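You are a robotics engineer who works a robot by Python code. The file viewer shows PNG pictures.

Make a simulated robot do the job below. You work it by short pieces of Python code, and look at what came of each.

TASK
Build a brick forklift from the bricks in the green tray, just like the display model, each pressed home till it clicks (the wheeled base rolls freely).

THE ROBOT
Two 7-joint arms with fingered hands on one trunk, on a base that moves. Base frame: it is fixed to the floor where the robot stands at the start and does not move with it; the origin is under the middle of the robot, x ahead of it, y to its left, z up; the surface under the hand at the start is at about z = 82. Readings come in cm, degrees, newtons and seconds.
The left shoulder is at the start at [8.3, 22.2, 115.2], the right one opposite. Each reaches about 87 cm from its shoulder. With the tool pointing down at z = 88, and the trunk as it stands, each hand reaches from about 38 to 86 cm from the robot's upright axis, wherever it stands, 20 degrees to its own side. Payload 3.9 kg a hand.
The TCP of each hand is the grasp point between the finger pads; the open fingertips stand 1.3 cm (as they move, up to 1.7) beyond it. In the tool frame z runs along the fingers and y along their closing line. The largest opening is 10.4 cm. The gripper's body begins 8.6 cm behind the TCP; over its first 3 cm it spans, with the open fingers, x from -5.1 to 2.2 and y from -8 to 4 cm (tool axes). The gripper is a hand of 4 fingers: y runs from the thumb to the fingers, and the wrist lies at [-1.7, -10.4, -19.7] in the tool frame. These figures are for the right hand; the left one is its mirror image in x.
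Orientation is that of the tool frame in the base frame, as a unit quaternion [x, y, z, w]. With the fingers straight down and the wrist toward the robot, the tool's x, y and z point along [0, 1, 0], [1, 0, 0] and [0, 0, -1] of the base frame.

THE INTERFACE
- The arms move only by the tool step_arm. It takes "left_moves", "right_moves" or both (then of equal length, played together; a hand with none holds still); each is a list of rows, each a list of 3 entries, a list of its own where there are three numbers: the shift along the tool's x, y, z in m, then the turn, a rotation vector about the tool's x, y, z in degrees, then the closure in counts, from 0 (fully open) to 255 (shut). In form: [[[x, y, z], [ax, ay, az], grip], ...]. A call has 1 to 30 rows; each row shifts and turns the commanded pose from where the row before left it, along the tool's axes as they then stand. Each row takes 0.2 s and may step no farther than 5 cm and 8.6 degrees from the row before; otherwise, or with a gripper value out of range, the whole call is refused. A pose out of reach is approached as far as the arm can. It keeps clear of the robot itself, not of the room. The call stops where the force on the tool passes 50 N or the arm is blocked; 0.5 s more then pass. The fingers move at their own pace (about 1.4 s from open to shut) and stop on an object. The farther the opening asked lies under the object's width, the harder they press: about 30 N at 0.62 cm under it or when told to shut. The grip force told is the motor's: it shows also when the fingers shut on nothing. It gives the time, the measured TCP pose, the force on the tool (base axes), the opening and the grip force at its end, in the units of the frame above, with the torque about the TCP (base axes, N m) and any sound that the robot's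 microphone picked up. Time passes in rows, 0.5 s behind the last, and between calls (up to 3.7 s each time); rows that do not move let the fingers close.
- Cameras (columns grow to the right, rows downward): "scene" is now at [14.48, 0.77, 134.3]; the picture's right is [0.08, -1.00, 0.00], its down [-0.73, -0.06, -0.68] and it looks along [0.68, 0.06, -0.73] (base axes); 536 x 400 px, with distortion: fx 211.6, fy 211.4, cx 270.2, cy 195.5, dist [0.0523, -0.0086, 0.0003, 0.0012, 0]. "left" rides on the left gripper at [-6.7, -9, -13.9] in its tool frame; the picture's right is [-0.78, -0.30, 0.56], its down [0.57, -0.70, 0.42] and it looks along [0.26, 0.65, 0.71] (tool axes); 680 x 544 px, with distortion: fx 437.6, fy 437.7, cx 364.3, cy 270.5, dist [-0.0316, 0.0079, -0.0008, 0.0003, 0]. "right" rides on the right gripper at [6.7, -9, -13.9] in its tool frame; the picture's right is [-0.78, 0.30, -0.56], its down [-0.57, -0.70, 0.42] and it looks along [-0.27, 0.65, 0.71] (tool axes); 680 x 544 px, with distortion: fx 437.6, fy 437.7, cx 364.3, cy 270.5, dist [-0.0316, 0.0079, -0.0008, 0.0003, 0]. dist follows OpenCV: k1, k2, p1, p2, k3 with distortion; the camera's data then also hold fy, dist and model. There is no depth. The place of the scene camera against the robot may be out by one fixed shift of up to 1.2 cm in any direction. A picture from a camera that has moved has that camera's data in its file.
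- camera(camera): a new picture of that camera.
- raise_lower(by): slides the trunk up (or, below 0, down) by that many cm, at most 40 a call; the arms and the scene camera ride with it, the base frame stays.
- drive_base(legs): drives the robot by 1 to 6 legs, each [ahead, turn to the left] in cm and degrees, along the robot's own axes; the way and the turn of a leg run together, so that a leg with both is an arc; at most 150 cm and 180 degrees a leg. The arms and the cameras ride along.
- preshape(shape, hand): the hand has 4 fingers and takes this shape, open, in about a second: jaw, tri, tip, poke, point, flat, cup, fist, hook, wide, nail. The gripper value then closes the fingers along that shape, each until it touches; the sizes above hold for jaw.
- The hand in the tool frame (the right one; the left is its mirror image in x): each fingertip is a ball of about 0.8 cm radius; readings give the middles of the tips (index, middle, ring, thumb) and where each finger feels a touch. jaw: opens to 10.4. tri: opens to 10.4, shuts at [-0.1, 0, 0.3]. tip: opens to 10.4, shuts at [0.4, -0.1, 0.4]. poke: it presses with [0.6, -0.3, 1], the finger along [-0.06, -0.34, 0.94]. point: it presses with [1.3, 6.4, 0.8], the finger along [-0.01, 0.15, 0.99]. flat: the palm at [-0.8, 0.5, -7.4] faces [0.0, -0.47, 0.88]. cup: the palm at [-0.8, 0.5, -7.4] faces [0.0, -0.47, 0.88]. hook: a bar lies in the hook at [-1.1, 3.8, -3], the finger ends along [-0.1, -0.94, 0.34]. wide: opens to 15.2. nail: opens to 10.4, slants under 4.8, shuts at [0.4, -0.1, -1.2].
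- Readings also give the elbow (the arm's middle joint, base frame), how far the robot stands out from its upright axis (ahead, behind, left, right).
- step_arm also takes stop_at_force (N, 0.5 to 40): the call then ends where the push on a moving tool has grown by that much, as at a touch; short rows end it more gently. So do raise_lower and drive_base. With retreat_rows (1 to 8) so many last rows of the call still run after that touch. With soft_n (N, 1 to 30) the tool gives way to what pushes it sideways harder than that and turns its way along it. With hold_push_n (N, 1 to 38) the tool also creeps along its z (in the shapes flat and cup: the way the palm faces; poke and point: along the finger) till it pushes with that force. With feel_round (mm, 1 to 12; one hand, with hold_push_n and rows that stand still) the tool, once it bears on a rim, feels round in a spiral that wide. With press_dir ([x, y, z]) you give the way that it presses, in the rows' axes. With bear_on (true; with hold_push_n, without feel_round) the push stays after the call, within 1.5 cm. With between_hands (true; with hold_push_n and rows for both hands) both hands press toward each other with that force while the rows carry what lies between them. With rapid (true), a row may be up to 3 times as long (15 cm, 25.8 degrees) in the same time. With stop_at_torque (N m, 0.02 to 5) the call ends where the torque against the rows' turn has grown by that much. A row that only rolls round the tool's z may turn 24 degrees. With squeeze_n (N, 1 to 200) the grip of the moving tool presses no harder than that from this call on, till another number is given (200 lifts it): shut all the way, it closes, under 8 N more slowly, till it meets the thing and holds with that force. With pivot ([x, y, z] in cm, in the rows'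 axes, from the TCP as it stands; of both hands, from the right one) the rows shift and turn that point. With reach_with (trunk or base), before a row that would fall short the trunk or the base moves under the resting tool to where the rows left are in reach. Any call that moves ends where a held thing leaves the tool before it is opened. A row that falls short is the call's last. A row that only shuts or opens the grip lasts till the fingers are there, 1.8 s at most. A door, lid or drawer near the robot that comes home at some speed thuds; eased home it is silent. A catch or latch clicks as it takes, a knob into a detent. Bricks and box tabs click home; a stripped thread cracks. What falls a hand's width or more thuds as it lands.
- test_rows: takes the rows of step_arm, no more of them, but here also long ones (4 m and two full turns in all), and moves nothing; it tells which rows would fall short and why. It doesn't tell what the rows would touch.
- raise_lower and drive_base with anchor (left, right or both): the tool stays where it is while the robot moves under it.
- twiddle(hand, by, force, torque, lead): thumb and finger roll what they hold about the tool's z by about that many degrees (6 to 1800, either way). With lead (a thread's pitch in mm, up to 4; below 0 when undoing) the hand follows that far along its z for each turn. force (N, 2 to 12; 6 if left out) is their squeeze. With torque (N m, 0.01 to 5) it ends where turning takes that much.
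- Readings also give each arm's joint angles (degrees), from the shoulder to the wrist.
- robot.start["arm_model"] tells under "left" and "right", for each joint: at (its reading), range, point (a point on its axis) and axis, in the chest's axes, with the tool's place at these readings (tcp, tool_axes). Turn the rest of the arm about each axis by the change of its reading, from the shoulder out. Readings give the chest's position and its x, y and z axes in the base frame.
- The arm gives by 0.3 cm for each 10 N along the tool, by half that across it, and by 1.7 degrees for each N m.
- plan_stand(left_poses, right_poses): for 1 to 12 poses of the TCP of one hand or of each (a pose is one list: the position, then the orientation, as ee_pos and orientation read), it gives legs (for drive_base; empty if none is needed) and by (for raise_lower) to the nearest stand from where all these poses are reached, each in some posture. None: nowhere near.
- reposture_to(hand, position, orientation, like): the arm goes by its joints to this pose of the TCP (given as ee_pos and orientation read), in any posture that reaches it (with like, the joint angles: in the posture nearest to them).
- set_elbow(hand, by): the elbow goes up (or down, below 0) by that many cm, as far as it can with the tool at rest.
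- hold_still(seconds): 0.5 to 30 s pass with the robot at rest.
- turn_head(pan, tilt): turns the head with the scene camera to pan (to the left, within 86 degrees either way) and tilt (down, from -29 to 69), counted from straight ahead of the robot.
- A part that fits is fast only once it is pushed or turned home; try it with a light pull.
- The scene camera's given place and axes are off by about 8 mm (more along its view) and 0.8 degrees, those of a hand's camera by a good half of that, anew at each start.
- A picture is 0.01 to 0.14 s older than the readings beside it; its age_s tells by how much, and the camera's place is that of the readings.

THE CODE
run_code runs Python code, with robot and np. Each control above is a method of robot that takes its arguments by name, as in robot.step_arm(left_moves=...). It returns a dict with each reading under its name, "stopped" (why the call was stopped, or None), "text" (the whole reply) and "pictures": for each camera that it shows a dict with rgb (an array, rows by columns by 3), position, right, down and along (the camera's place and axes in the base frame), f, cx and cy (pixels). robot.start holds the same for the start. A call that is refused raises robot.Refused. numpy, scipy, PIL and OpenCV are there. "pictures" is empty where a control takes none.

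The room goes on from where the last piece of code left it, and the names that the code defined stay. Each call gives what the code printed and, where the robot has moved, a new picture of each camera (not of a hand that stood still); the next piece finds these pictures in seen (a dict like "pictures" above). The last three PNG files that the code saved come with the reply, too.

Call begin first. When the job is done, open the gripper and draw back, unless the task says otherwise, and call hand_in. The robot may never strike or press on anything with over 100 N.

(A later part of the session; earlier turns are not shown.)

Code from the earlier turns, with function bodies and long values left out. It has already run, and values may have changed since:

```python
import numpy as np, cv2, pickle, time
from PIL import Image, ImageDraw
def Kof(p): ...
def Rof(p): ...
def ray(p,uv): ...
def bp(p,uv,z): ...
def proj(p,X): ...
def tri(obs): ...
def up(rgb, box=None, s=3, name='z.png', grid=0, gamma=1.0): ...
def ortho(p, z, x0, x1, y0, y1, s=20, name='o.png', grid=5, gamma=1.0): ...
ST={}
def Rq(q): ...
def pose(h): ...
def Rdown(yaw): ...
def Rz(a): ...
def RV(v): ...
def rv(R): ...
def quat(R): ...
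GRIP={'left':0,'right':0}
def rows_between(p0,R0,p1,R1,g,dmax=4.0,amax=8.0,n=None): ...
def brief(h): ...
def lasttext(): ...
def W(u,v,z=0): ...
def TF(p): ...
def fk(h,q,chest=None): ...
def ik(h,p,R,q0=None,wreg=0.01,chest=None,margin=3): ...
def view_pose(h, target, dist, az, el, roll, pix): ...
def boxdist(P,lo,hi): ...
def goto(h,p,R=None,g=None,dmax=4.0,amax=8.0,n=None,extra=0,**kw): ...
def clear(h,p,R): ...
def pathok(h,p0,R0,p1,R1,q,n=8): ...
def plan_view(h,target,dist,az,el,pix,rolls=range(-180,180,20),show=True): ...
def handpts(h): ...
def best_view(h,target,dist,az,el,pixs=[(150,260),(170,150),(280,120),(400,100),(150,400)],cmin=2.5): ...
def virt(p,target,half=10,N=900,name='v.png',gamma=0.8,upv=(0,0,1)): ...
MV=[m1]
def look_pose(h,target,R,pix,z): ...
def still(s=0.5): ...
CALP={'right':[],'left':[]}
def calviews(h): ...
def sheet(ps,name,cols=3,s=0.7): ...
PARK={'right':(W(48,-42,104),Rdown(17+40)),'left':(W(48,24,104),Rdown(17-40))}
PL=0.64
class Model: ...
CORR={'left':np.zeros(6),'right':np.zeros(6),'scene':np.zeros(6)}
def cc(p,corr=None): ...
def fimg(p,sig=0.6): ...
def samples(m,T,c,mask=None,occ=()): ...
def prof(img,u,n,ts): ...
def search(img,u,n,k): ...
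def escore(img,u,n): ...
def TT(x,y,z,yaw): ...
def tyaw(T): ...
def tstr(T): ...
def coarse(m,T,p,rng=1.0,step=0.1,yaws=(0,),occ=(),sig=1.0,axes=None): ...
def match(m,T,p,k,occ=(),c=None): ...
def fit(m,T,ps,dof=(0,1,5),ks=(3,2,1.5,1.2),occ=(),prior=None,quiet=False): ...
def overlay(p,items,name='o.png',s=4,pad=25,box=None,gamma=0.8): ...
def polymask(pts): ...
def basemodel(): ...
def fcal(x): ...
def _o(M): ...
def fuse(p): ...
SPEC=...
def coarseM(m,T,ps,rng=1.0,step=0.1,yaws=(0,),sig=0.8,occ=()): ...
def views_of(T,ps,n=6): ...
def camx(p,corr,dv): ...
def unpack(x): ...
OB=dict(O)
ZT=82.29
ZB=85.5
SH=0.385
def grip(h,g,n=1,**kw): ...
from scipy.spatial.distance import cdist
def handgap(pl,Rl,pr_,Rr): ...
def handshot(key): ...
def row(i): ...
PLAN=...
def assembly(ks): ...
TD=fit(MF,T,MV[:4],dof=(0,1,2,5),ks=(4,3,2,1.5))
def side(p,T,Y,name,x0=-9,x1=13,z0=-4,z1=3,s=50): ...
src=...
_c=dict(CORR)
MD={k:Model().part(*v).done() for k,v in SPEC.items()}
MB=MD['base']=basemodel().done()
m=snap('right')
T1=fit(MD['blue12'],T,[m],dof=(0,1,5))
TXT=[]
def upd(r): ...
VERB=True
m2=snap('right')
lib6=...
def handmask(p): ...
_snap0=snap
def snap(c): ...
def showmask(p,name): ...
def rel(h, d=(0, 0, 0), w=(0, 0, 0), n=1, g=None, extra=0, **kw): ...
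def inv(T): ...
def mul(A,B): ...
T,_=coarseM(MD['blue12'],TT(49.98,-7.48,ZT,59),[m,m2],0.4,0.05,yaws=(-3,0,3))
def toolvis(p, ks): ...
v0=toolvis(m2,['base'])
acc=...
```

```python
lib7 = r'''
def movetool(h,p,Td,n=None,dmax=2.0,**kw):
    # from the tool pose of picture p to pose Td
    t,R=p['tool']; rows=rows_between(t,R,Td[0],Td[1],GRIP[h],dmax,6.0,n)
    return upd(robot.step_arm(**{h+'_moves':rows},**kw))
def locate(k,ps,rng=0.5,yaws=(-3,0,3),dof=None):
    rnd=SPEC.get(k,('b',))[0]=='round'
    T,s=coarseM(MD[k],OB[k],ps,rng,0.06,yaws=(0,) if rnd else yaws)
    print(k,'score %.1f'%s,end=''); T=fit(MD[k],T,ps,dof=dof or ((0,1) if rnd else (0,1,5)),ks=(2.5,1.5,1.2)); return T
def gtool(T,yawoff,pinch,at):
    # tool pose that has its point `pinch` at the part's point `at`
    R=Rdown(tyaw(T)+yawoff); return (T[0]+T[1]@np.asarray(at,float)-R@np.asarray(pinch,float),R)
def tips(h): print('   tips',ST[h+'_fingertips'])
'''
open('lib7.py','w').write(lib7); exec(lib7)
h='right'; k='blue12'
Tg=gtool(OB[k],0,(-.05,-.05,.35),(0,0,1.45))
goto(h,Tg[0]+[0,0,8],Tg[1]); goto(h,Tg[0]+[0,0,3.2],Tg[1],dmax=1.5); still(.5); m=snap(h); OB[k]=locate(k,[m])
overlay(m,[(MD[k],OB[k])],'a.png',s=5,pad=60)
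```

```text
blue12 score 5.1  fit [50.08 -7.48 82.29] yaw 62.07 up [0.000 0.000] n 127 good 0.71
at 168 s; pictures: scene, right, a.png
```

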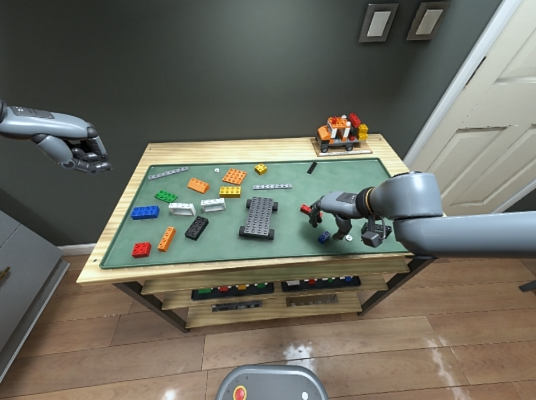

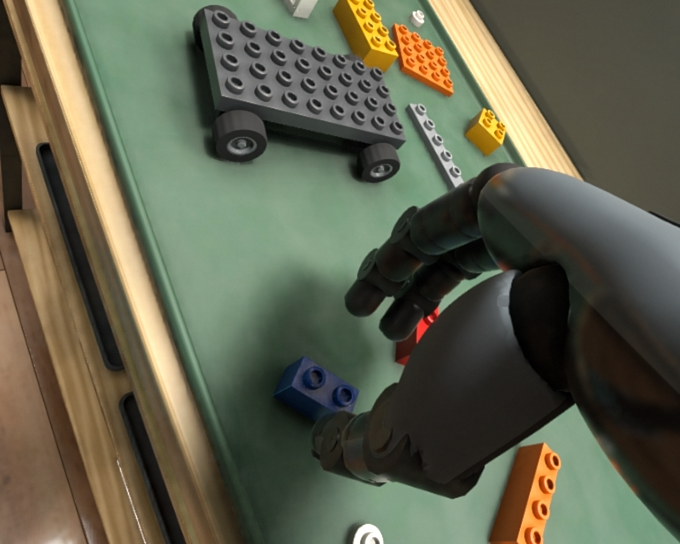

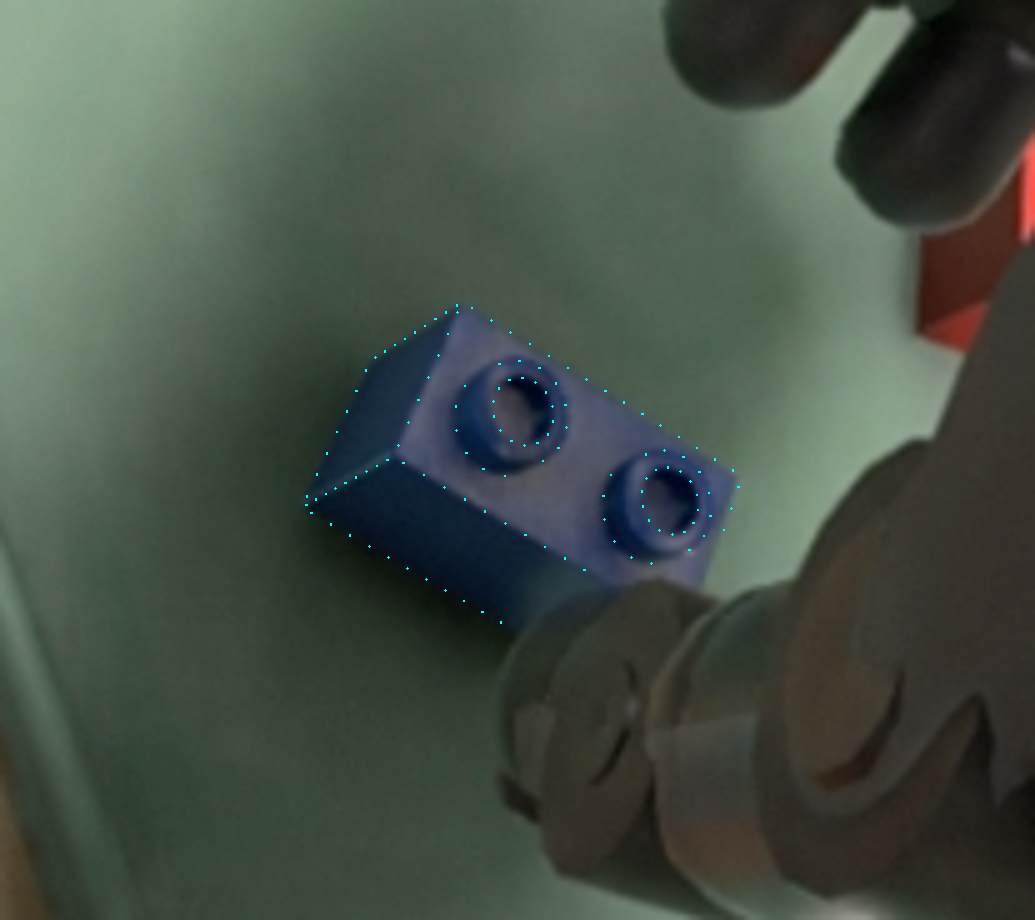

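```python
Tg=gtool(OB[k],0,(-.05,-.05,.35),(0,0,1.45))
movetool(h,m,Tg,stop_at_force=4); brief(h)
grip(h,195); m=snap(h); T1=locate(k,[m]); print(mul(inv(m['tool']),T1)[0]); tips(h)
grip(h,255,squeeze_n=20); grip(h,255,3); brief(h); tips(h); m=snap(h)
def tilt(T): return 'tilt %.1f %.1f'%(np.degrees(np.arcsin(T[1][0,2])),np.degrees(np.arcsin(T[1][1,2])))
def inhand(k,p,T0,ks=(4,3,2,1.5,1.2),dof=range(6),prior=(.3,.3,.3,6,6,6)):
    T=fit(MD[k],T0,[p],dof=dof,ks=ks,prior=[prior[i] for i in dof]); H=mul(inv(p['tool']),T)
    print('   in hand',H[0],'rot',rv(H[1]@mul(inv(p['tool']),T0)[1].T)); return T,H
T2,H=inhand(k,m,T1); a=overlay(m,[(MD[k],T2)],None,s=5,pad=40)
rel(h,(0,0,3),n=4); still(.5); m=snap(h); brief(h); tips(h); T3,H=inhand(k,m,mul(m['tool'],H)); b=overlay(m,[(MD[k],T3)],None,s=5,pad=40)
sheet([a,b],'a.png',2,1)
```

```text
right t 169.8 p [50.05 -7.31 83.87] yaw 62.0 z [-0.001, 0.002, -1.0] F [0.0, 0.5, 0.1] M [0.04, -0.01, 0.01] w 4.19 gf 0.0 stop None
blue12 score 4.4  fit [50.03 -7.31 82.29] yaw 60.55 up [0.000 0.000] n 74 good 0.65
[-0.02  0.09  1.72]
   tips [[0.96, 1.99, 0.44], [-1.05, 1.93, 0.3], [-3.02, -0.7, -5.41], [-0.02, -1.85, 0.24]]
right t 173.3 p [49.94 -7.35 84.16] yaw 62.0 z [-0.001, 0.002, -1.0] F [0.3, -0.1, -0.2] M [0.04, 0.02, 0.01] w 0.01 gf 20.5 stop None
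   tips [[0.69, 0.62, 0.49], [-1.1, 0.69, 0.42], [-3.08, -0.6, -6.31], [-0.24, -1.34, 0.41]]
  fit [50.03 -7.32 82.29] yaw 60.69 up [0.000 -0.001] n 29 good 0.03
   in hand [-0.01  0.1   1.8 ] rot [-0.03  0.04 -0.14]
   >> ['right_touch: [[0.75, 0.52, 0.5], [-1.11, 0.47, 0.54], -, [-0.17, -1.08, 0.42]]']
   >> ['right_touch: [[0.68, 0.5, 0.52], [-1.08, 0.51, 0.44], -, [-0.21, -1.1, 0.43]]']
right t 175.1 p [50.12 -7.49 87.07] yaw 62.0 z [0.0, 0.002, -1.0] F [0.2, -1.0, 0.2] M [-0.01, -0.01, 0.02] w 0.01 gf 19.9 stop None
   tips [[0.69, 0.62, 0.49], [-1.13, 0.69, 0.52], [-3.0, -0.53, -6.56], [-0.24, -1.34, 0.41]]
  fit [50.28 -7.40 85.32] yaw 61.53 up [0.008 -0.017] n 26 good 0.23
   in hand [-0.17  0.18  1.74] rot [-0.61  0.86 -0.88]
at 175 s; pictures: scene, right, a.png
```

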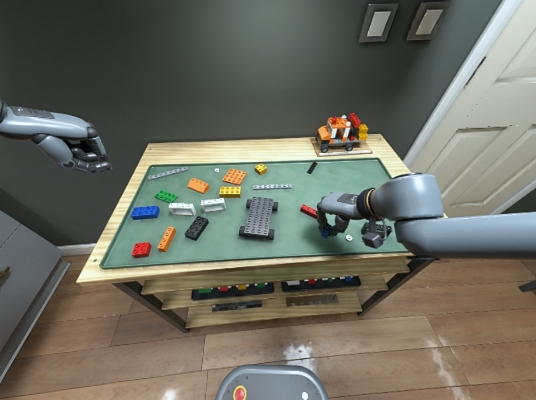

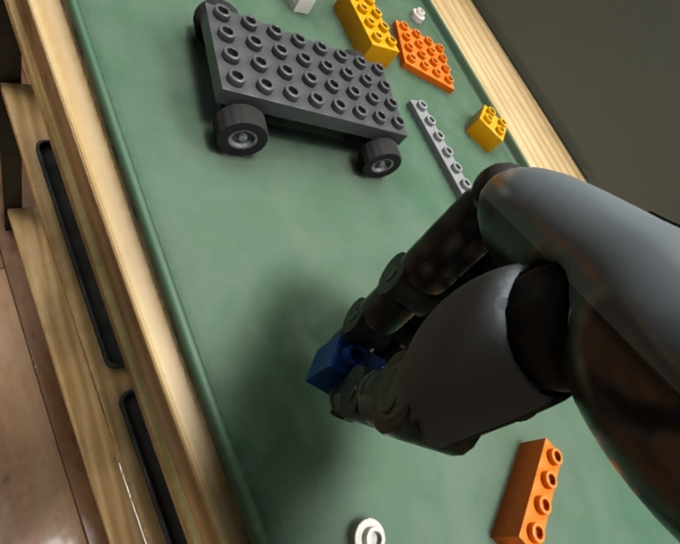

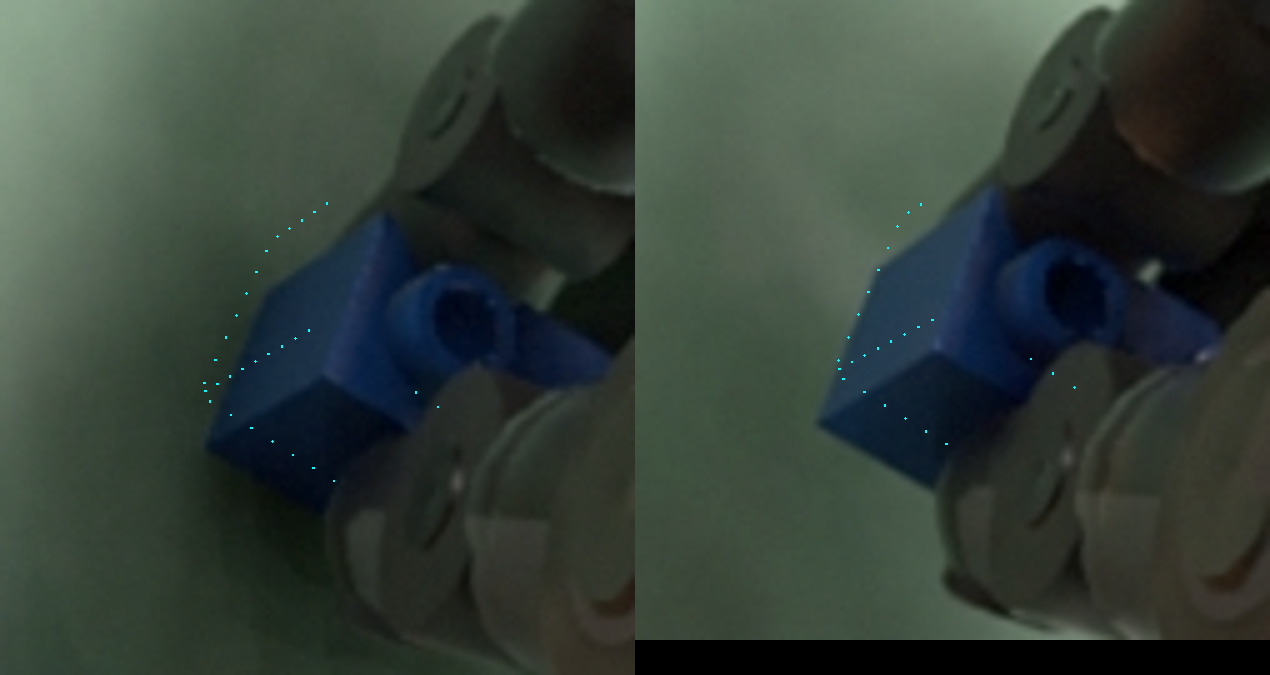

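```python
pR=W(56,-20,97); RR=Rdown(17+10)
goto('right',pose('right')[0]+[0,0,5],dmax=2); goto('right',pR,RR,dmax=3)
p,R=view_pose('left',pR+[0,0,-.5],24,-80,20,45,(470,130)); print(handgap(p,R,pR,RR),(handpts('left')@R.T+p)[:,2].min())
goto('left',p+W(0,8,0),R); goto('left',p,R,dmax=2,stop_at_force=5); still(0.5)
def sideshot(name=None,half=4):
    m=snap('left'); t,R=pose('right'); tp=np.array(ST['right_fingertips'])
    q=virt(cc(m),t+[0,0,0],half,700,None,0.5); im=Image.fromarray(q['rgb']); d=ImageDraw.Draw(im)
    for y in range(-3,4):
        for z in range(-3,3):
            u=proj(q,t+R@[0.4,y,z]); d.ellipse([u[0]-1.5,u[1]-1.5,u[0]+1.5,u[1]+1.5],fill=(255,0,0) if (y==0 or z==0) else (0,255,255))
    for a in tp:
        u=proj(q,t+R@a); d.ellipse([u[0]-3,u[1]-3,u[0]+3,u[1]+3],fill=(255,255,0))
    if name: im.save(name)
    return np.asarray(im),m
a,ml=sideshot('a.png'); brief('right'); tips('right')
```

```text
>> ['right_touch: [[0.71, 0.56, 0.48], [-1.12, 0.53, 0.56], -, [-0.18, -1.04, 0.38]]']
   >> ['right_touch: [[0.7, 0.5, 0.54], [-1.14, 0.49, 0.43], -, [-0.11, -1.04, 0.47]]']
3.7275542936070836 94.96281799314876
   >> ['right_touch: [[0.72, 0.53, 0.56], [-1.1, 0.56, 0.44], -, [-0.21, -1.09, 0.43]]']
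   >> ['right_touch: [[0.63, 0.45, 0.48], [-1.09, 0.51, 0.5], -, [-0.09, -1.1, 0.34]]']
   >> ['right_touch: [[0.66, 0.52, 0.45], [-1.06, 0.49, 0.48], -, [-0.14, -1.07, 0.37]]']
right t 184.3 p [59.46  0.78 96.95] yaw 27.1 z [-0.001, -0.002, -1.0] F [0.6, -0.7, -0.2] M [0.04, 0.02, 0.0] w 0.01 gf 20.1 stop None
   tips [[0.69, 0.62, 0.49], [-1.09, 0.67, 0.49], [-3.0, -0.53, -6.56], [-0.11, -1.25, 0.35]]
at 184 s; pictures: scene, right, left, a.png
```

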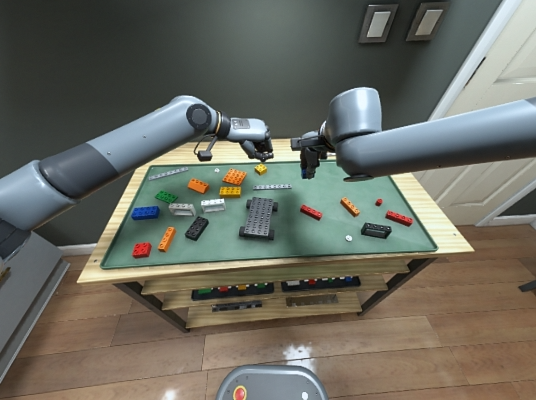

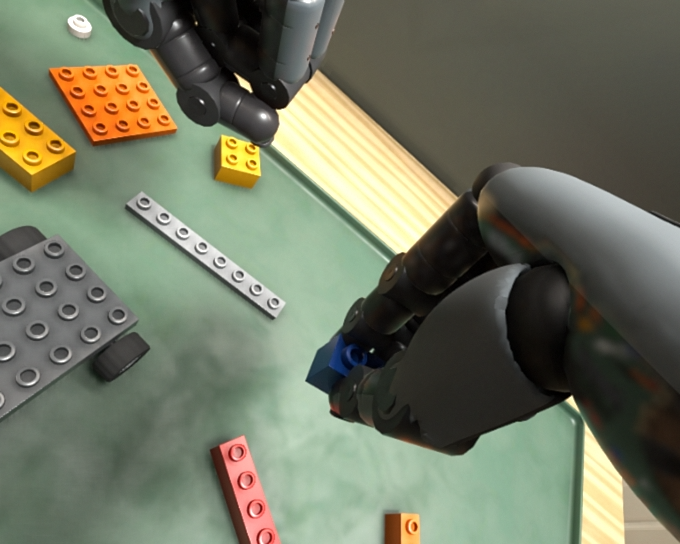

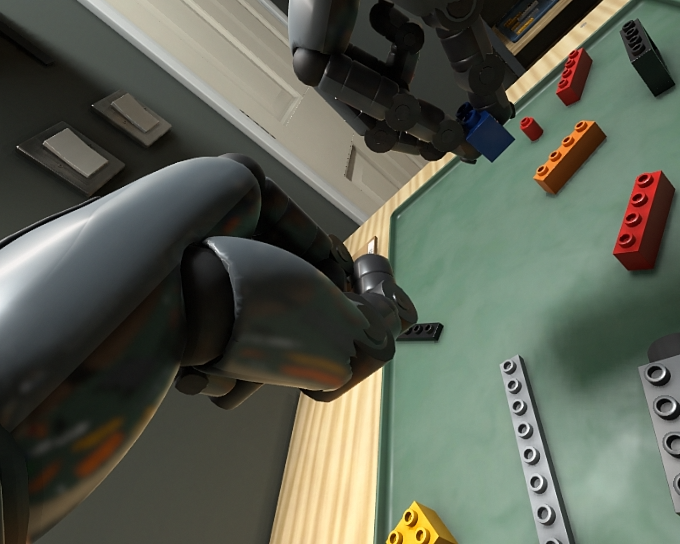

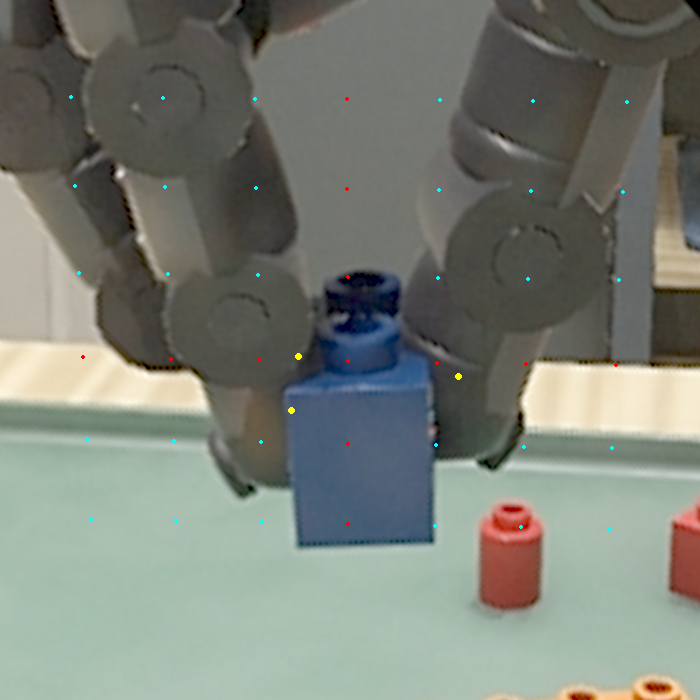

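```python
VERB=False
goto('left',pose('left')[0]+W(0,8,2)); goto('left',*PARK['left'])
goto('right',np.array([50,-7.5,92]),Rdown(35),dmax=3); goto('right',np.array([50,-7.5,84.6]),dmax=1.5)
for sq in (12,8,5,3):
    grip('right',255,6,squeeze_n=sq); print(sq,ST['right_gripper_width'],ST['right_grasp_force'],ST['right_fingertips'],ST.get('right_touch'))
m=snap('right'); up(m['rgb'],(280,290,420,430),6,'a.png',gamma=.6)
```

```text
12 0.01 12.2 [[0.67, 0.62, 0.46], [-1.13, 0.45, 0.47], [-3.0, -0.53, -6.56], [0.05, -1.39, 0.45]] [[0.69, 0.33, 0.54], [-1.14, 0.4, 0.5], None, [0.01, -1.06, 0.34]]
8 0.01 8.6 [[0.67, 0.62, 0.46], [-1.08, 0.69, 0.52], [-3.0, -0.53, -6.56], [-0.09, -1.36, 0.39]] [[0.73, 0.4, 0.54], [-1.16, 0.47, 0.56], None, [-0.16, -1.11, 0.36]]
5 0.01 4.9 [[0.68, 0.45, 0.41], [-1.07, 0.6, 0.49], [-3.05, -0.54, -6.36], [-0.2, -1.65, 0.35]] [[0.7, 0.25, 0.39], [-1.18, 0.31, 0.65], None, [-0.22, -1.29, 0.38]]
3 0.01 2.4 [[0.67, 0.6, 0.49], [-1.03, 0.68, 0.48], [-2.94, -0.6, -6.03], [-0.12, -1.5, 0.46]] [[0.68, 0.29, 0.52], [-1.08, 0.42, 0.49], None, [-0.07, -1.21, 0.49]]
at 198 s; pictures: scene, right, left, a.png
```

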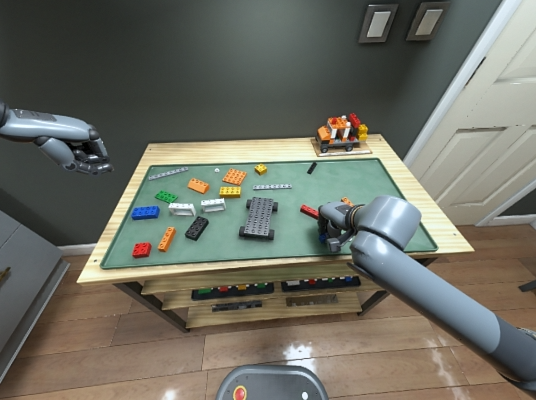

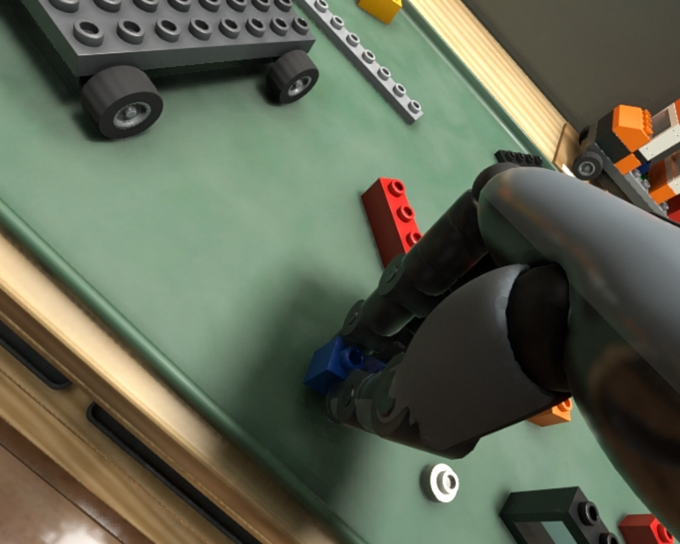

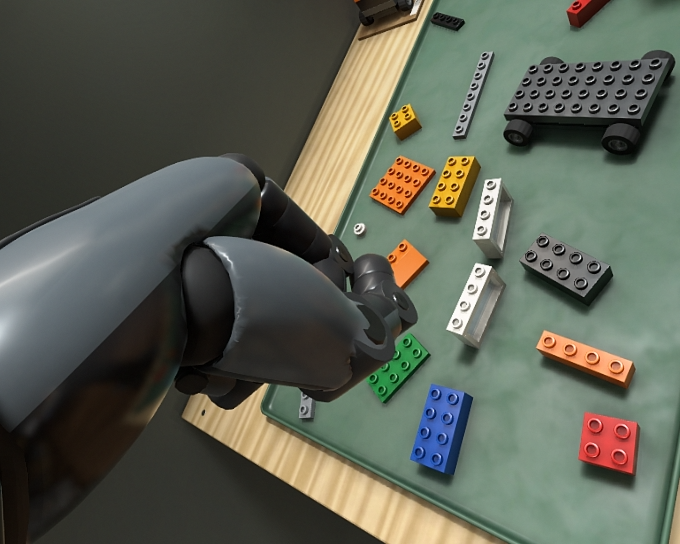

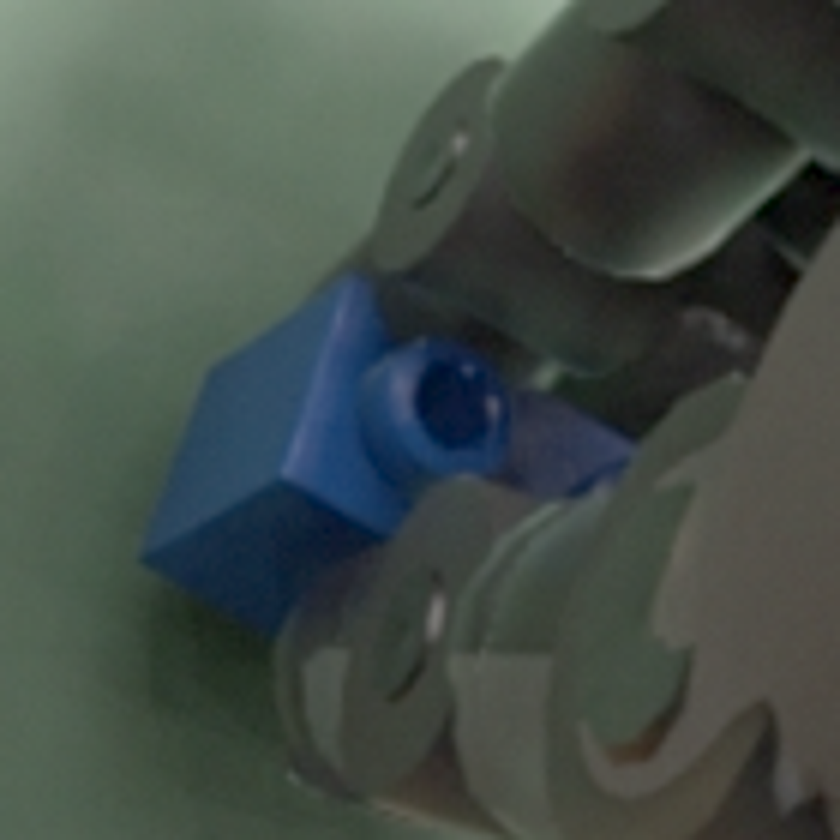

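```python
rel('right',(0,0,-0.6),n=4,stop_at_force=2); brief('right')
grip('right',185); grip('right',185,2); brief('right'); tips('right')
for g in (200,210,218,226,234,242,255):
    grip('right',g,5,squeeze_n=3); print(g,ST['right_gripper_width'],ST['right_grasp_force'],[ST['right_fingertips'][i] for i in (0,1,3)],ST['last'].get('right_touch'))
m=snap('right'); up(m['rgb'],(280,290,420,430),6,'a.png',gamma=.6)
```

```text
right t 199.1 p [50.03 -7.55 84.37] yaw 35.1 z [-0.001, -0.002, -1.0] F [-0.2, -0.2, -0.5] M [0.02, -0.03, 0.0] w 0.01 gf 2.9 stop None
right t 201.1 p [50.03 -7.53 84.37] yaw 35.2 z [-0.002, 0.001, -1.0] F [-0.4, -0.3, 1.2] M [-0.01, -0.03, -0.02] w 2.77 gf 0.0 stop None
   tips [[0.88, 2.16, 0.39], [-1.09, 2.16, 0.41], [-3.01, -0.59, -5.4], [0.01, -2.41, 0.31]]
200 2.36 0.0 [[0.83, 1.92, 0.4], [-1.03, 1.87, 0.44], [-0.01, -2.02, 0.39]] None
210 1.83 0.2 [[0.76, 1.76, 0.47], [-1.11, 1.67, 0.39], [0.01, -1.82, 0.34]] None
218 1.59 0.0 [[0.87, 1.6, 0.4], [-1.07, 1.55, 0.43], [0.06, -1.58, 0.31]] None
226 1.1 2.5 [[0.73, 1.39, 0.46], [-1.11, 1.27, 0.35], [0.03, -1.26, 0.31]] None
234 1.15 3.0 [[0.83, 1.18, 0.4], [-1.11, 1.27, 0.35], [-0.04, -1.24, 0.2]] None
242 1.06 3.0 [[0.83, 1.18, 0.4], [-1.11, 1.27, 0.35], [-0.04, -1.24, 0.2]] None
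255 1.06 3.0 [[0.83, 1.18, 0.4], [-1.11, 1.27, 0.35], [-0.04, -1.24, 0.2]] None
at 210 s; pictures: scene, right, left, a.png
```

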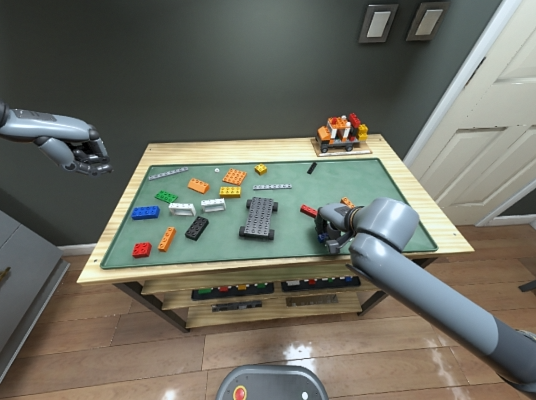

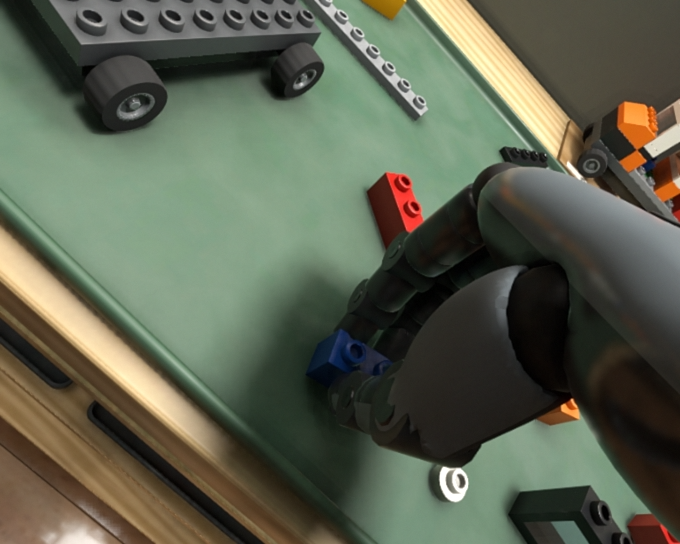

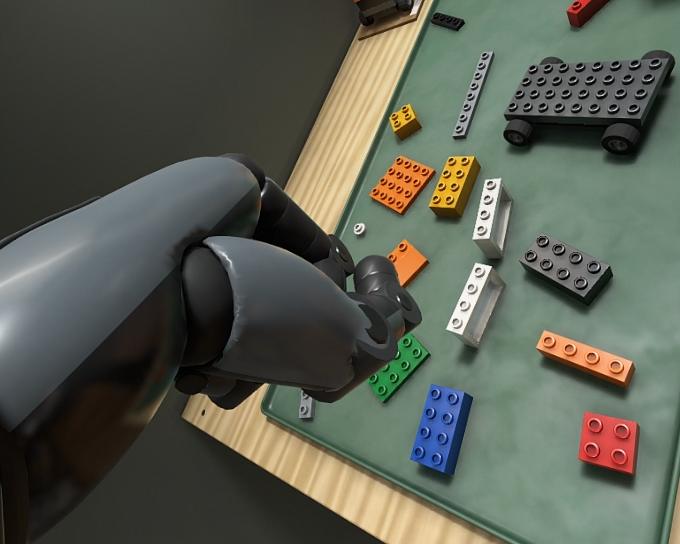

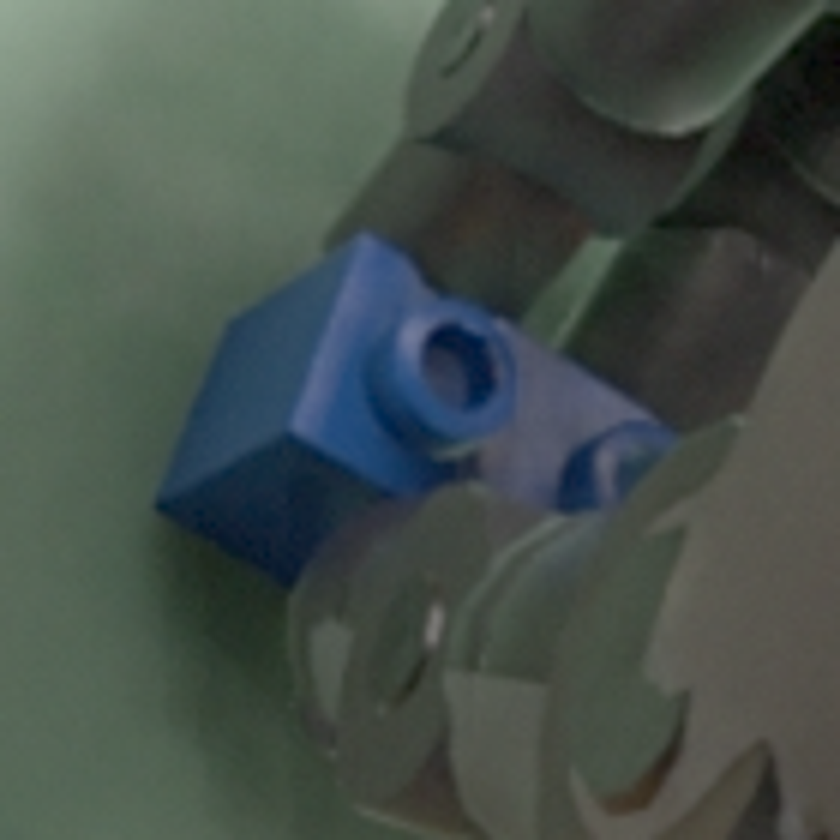

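```python
lib8 = r'''
def handsph(h,tool,tips,shape):
    sx=np.array([1 if h=='right' else -1,1,1.]); t,R=tool; ch=[]; tips=np.asarray(tips,float)
    nail=shape=='nail' and tips[0][2]<-0.6
    for i in range(3):
        tp=tips[i]*sx
        if tp[2]>-2.5:
            ch.append([(tp,.84),(tp+([.05,1.5,0] if nail else [.05,.8,-1.0]),1.05),(tp+([.1,3.1,-2.2] if nail else [.1,1.7,-3.4]),1.15),(np.array([tp[0]+.2,2.8,-9]),1.3)])
        else:
            x=tp[0]; ch.append([(tp,.9),(np.array([x,.4,-3.2]),1.0),(np.array([x,3.2,-3.0]),1.1),(np.array([x,2.8,-9]),1.3)])
    tp=tips[3]*sx; j=tp+([0,-2.0,-.3] if nail else [0,-1.1,-1.5])
    ch.append([(tp,.84),(j,1.15),(np.array([-.1,j[1]*.85-(.6 if nail else 0),-4.3]),1.55),(np.array([-.3,j[1]*.4-1.2,-7.5]),2.0)])
    S=[]
    for s in ch:
        for (A,ra),(B,rb) in zip(s,s[1:]):
            for w in np.linspace(0,1,5): S.append(np.r_[t+R@((A+(B-A)*w)*sx),ra+(rb-ra)*w])
    return np.array(S)
POLY={'right':polymask([(470,190),(495,158),(680,190),(680,544),(620,544),(560,410),(500,300)]),'left':polymask([(268,180),(235,147),(0,215),(0,544),(70,544),(180,390),(230,280)])}
def snap(c):
    p=_snap0(c)
    if c=='scene': return p
    o='left' if c=='right' else 'right'; S=[handsph(o,pose(o),ST[o+'_fingertips'],ST[o+'_shape'])]
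    if 'mask' not in p: p['mask']=POLY[c]; S.append(handsph(c,p['tool'],p['tips'],p['shape']))
    p['sph']=np.concatenate(S); p['other']=pose(o)
    return p
_samples0=samples
def samples(m,T,c,mask=None,occ=()):
    idx,u,n=_samples0(m,T,c,mask,occ)
    if 'sph' in c and len(idx):
        X=m.P[idx]@T[1].T+T[0]; D=c['position']-X; L=np.linalg.norm(D,axis=1); D/=L[:,None]; S=c['sph']
        V=S[None,:,:3]-X[:,None,:]; t=np.clip((V*D[:,None,:]).sum(2),0,L[:,None]); d=np.linalg.norm(V-t[...,None]*D[:,None,:],axis=2)
        k=~(d<S[None,:,3]).any(1); idx,u,n=idx[k],u[k],n[k]
    return idx,u,n
def moved(p,D):
    # the picture p with its whole frame carried by the rigid motion D
    q=dict(p); q['position']=D[0]+D[1]@p['position']; q['right'],q['down'],q['along']=(D[1]@Rof(p)).T
    if 'tool' in p: q['tool']=mul(D,p['tool'])
    if 'sph' in p: S=p['sph'].copy(); S[:,:3]=S[:,:3]@D[1].T+D[0]; q['sph']=S
    return q
DONE=[]; ASM=MB
def veh(p,occ=(),rng=0.0,dof=(0,1,2,5),quiet=False):
    T=OB['base']
    if rng: T,_=coarseM(ASM,T,[p],rng,0.07,yaws=(-1.5,0,1.5) if rng>.35 else (0,),occ=occ)
    return fit(ASM,T,[p],dof=dof,ks=(3,2,1.5,1.2),occ=occ,quiet=quiet)
def target(k,flip=0):
    x,y,l,a=PLAN[k]; return TT(x,y,l*PL,a+flip)
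def observer(h,tgt,other,azs,els=(28,35,42),dists=(23,25,27,30),zmin=88.3,gap=3.5,tall=None):
    p0,R0=pose(h); c=[]; o='left' if h=='right' else 'right'; OP=handpts(o)@other[1].T+other[0]
    HP=handpts(h)
    for dist in dists:
      for el in els:
        for az in azs:
          for pix in [(560,270),(540,170),(450,140),(540,380)]:
            px=pix if h=='left' else (703-pix[0],pix[1])
            for roll in range(-180,180,15):
                p,R=view_pose(h,tgt,dist,az,el,roll,px); ang=np.linalg.norm(rv(Rdown(17+(-60 if h=='left' else 60)).T@R))
                if ang>50: continue
                P=HP@R.T+p
                if P[:,2].min()<zmin or cdist(P,OP).min()<gap: continue
                if tall is not None and boxdist((P-OB['base'][0])@OB['base'][1],*tall)<2.5: continue
                c.append((dist+el*.15+ang*.05+abs(az-azs[0])*.03,dist,el,az,pix,roll,p,R))
    c.sort(key=lambda t:t[0])
    for s in c[:10]:
        q,e=ik(h,s[-2],s[-1],wreg=0.003)
        if e<0.3: print('observer',s[1:6],TF(s[-2]),q.round(0)); return s[-2],s[-1]
'''
open('lib8.py','w').write(lib8); exec(lib8)
h='right'; k='blue12'
for sq in (6,10):
    grip(h,255,5,squeeze_n=sq); print(sq,ST['right_gripper_width'],ST['right_grasp_force'],[ST['right_fingertips'][i] for i in (0,1,3)],ST['last'].get('right_touch'))
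rel(h,(0,0,5),n=5); still(.5); m=snap(h)
H0=(np.array([-.05,-.05,1.9]),Rdown(0).T)
T,s=coarse(MD[k],mul(m['tool'],H0),m,0.5,0.05,yaws=(-4,0,4)); T,H=inhand(k,m,T); overlay(m,[(MD[k],T)],'a.png',s=6,pad=40,gamma=.6)
Tt=mul(OB['base'],target(k)); Tg=mul(Tt,inv(H0)); print(tstr(Tt),Tg[0])
ob=observer('left',Tt[0]+[0,0,1.5],(Tg[0],Tg[1]),azs=(-95,-80,-110))
```

```text
6 0.48 5.9 [[0.87, 1.03, 0.4], [-1.08, 1.09, 0.25], [-0.01, -1.18, 0.3]] [[0.74, 0.77, 0.38], [-1.14, 0.76, 0.25], None, [0.02, -0.78, 0.33]]
10 0.45 10.4 [[0.87, 1.03, 0.4], [-1.12, 1.03, 0.41], [-0.07, -1.09, 0.33]] [[0.81, 0.71, 0.45], [-1.1, 0.69, 0.4], None, [-0.02, -0.86, 0.32]]
  fit [50.12 -7.68 87.09] yaw 35.06 up [0.049 0.032] n 60 good 0.83
   in hand [-0.24  0.1   2.  ] rot [3.28 0.   0.15]
[49.36 10.78 85.50] yaw 10.98 up [0.000 0.000] [49.4  10.83 87.4 ]
observer (23, 35, -80, (540, 170), 30) [57.45  2.61 89.15] [ 48.  75. -55. 111. 109. -36. -36.]
at 215 s; pictures: scene, right, left, a.png
```

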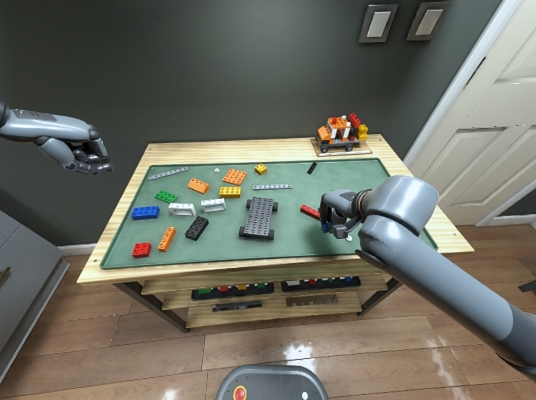

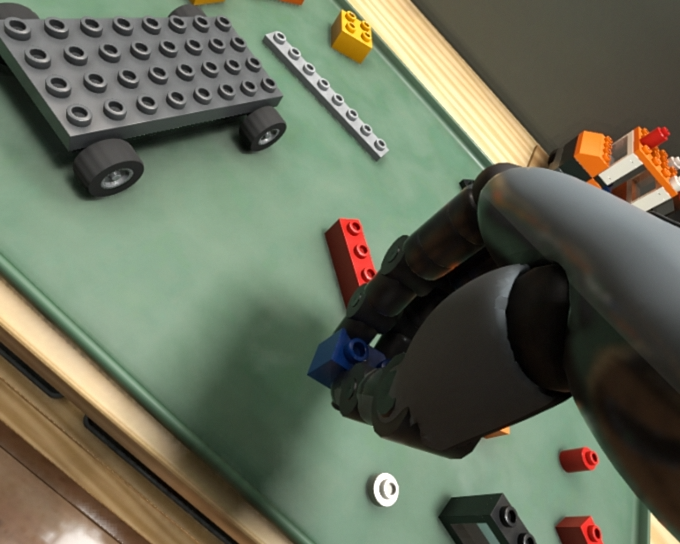

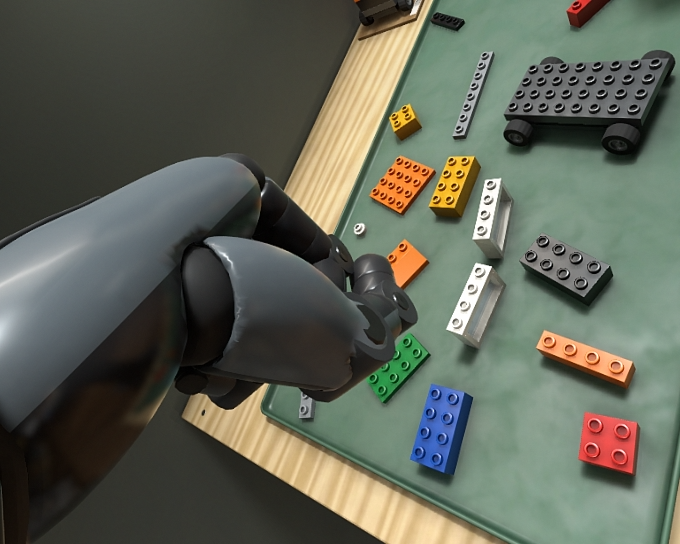

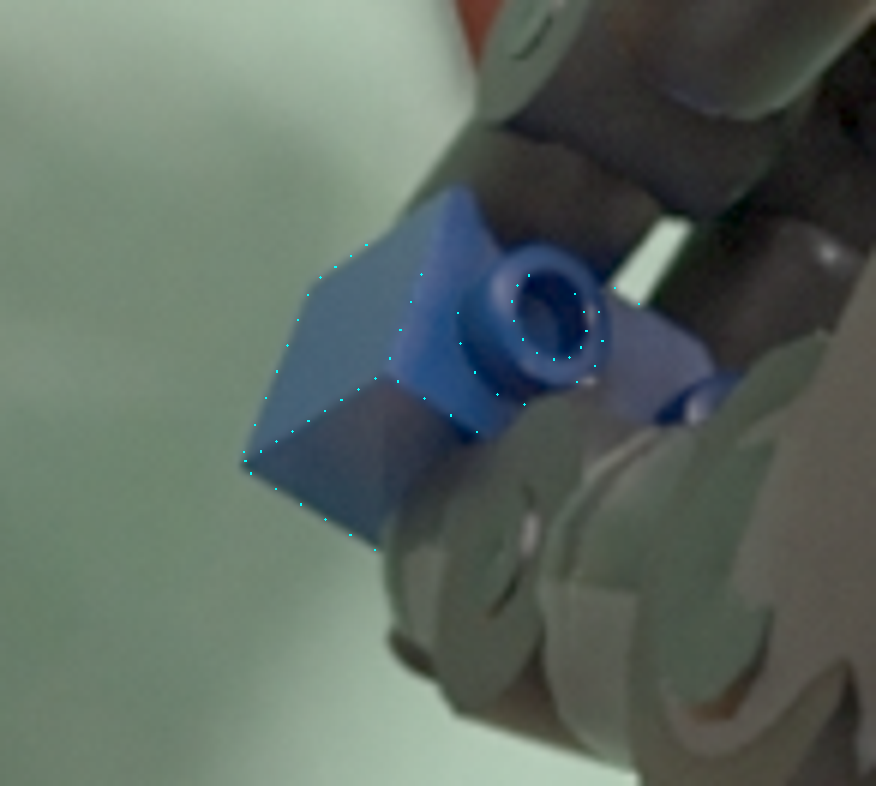

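```python
lib9 = r'''
HELD={}
def oth(h): return 'left' if h=='right' else 'right'
def measure(h,k,two=True,rng=0.0,brng=0.0,show='a.png',prior=(.25,.25,.25,5,5,5),quiet=False,ks=(3,2,1.5,1.2),s=5):
    global LM
    ps=[snap(h)]+([snap(oth(h))] if two else [])
    Tw=mul(ps[0]['tool'],HELD[h]); qs=[]; Vs=[]
    for p in ps:
        V=veh(p,occ=[(MD[k],Tw)],rng=rng,quiet=quiet); Vs.append(V); qs.append(moved(p,inv(V)))
    OB['base']=(np.r_[np.mean([V[0][:2] for V in Vs],0),ZB],Rz(np.mean([tyaw(V) for V in Vs])))
    I=(np.zeros(3),np.eye(3)); T=mul(qs[0]['tool'],HELD[h]); rnd=SPEC[k][0]=='round'
    if brng: T,_=coarseM(MD[k],T,qs,brng,0.05,yaws=(0,) if rnd else (-4,-2,0,2,4),occ=[(ASM,I)])
    dof=range(5) if rnd else range(6)
    T=fit(MD[k],T,qs,dof=dof,ks=ks,occ=[(ASM,I)],prior=[prior[i] for i in dof],quiet=quiet)
    HELD[h]=mul(inv(qs[0]['tool']),T)
    E=err(k,T); print('  %s err xyz [%.2f %.2f %.2f] rot [%.1f %.1f %.1f]'%(k,*E[0],*E[1]),'hand',HELD[h][0])
    if show:
        ims=[]
        for q in qs:
            u=proj(cc(q),np.array([[x,y,z] for x in(-1,1) for y in(-1,1) for z in(0,1)])*[SPEC[k][1]*.8,SPEC[k][2]*.8,SPEC[k][3]*PL]@T[1].T+T[0])
            b=(int(max(0,u[:,0].min()-45)),int(max(0,u[:,1].min()-45)),int(min(680,u[:,0].max()+45)),int(min(544,u[:,1].max()+45)))
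            ims.append(overlay(q,[(MD[k],T),(ASM,I)],None,s=min(s,800/(b[2]-b[0]),900/(b[3]-b[1])),box=b,gamma=.6))
        sheet(ims,show,2,1)
    LM={'qs':qs,'T':T,'V':Vs[0],'ps':ps,'E':E}
    return E
def err(k,T):
    best=None
    for fl in ((0,90,180,270) if SPEC[k][1]==SPEC[k][2] else (0,) if SPEC[k][0]=='slope' else (0,180)):
        G=target(k,fl); w=rv(T[1]@G[1].T)
        if best is None or np.linalg.norm(w)<np.linalg.norm(best[1]): best=(T[0]-G[0],w)
    if SPEC[k][0]=='round':
        up_=T[1][:,2]; best=(best[0],np.degrees(np.array([-up_[1],up_[0],0])))
    return best
def correct(h,k,gap,rot=(1,1,1),off=(0,0),n=None,**kw):
    # move so that the part stands `gap` over its seat
    T=LM['T']; E=LM['E']; q=LM['qs'][0]
    Td=(T[0]-E[0]+[off[0],off[1],gap],RV(-E[1]*np.asarray(rot))@T[1])
    return movetool(h,q,mul(Td,inv(HELD[h])),n=n,dmax=0.8,**kw)
'''
open('lib9.py','w').write(lib9); exec(lib9)
HELD[h]=H
goto(h,np.array([50,-3,93.]),dmax=3); goto(h,Tg[0]+[0,0,5],Tg[1],dmax=3); goto(h,Tg[0]+[0,0,1.8],Tg[1],dmax=1.5)
goto('left',ob[0]+W(0,5,6),ob[1]); goto('left',*ob,dmax=2,stop_at_force=5); still(1)
E=measure(h,k,rng=0.3)
```

```text
fit [50.09 10.90 85.59] yaw 10.96 up [0.000 0.000] n 687 good 0.78
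  fit [50.11 10.94 85.55] yaw 10.89 up [0.000 0.000] n 906 good 0.78
  fit [-0.75 -0.01 1.79] yaw 0.72 up [0.057 -0.027] n 158 good 0.55
  blue12 err xyz [0.05 -0.01 1.79] rot [1.6 3.3 0.7] hand [-0.12 -0.01  1.85]
at 225 s; pictures: scene, right, left, a.png
```

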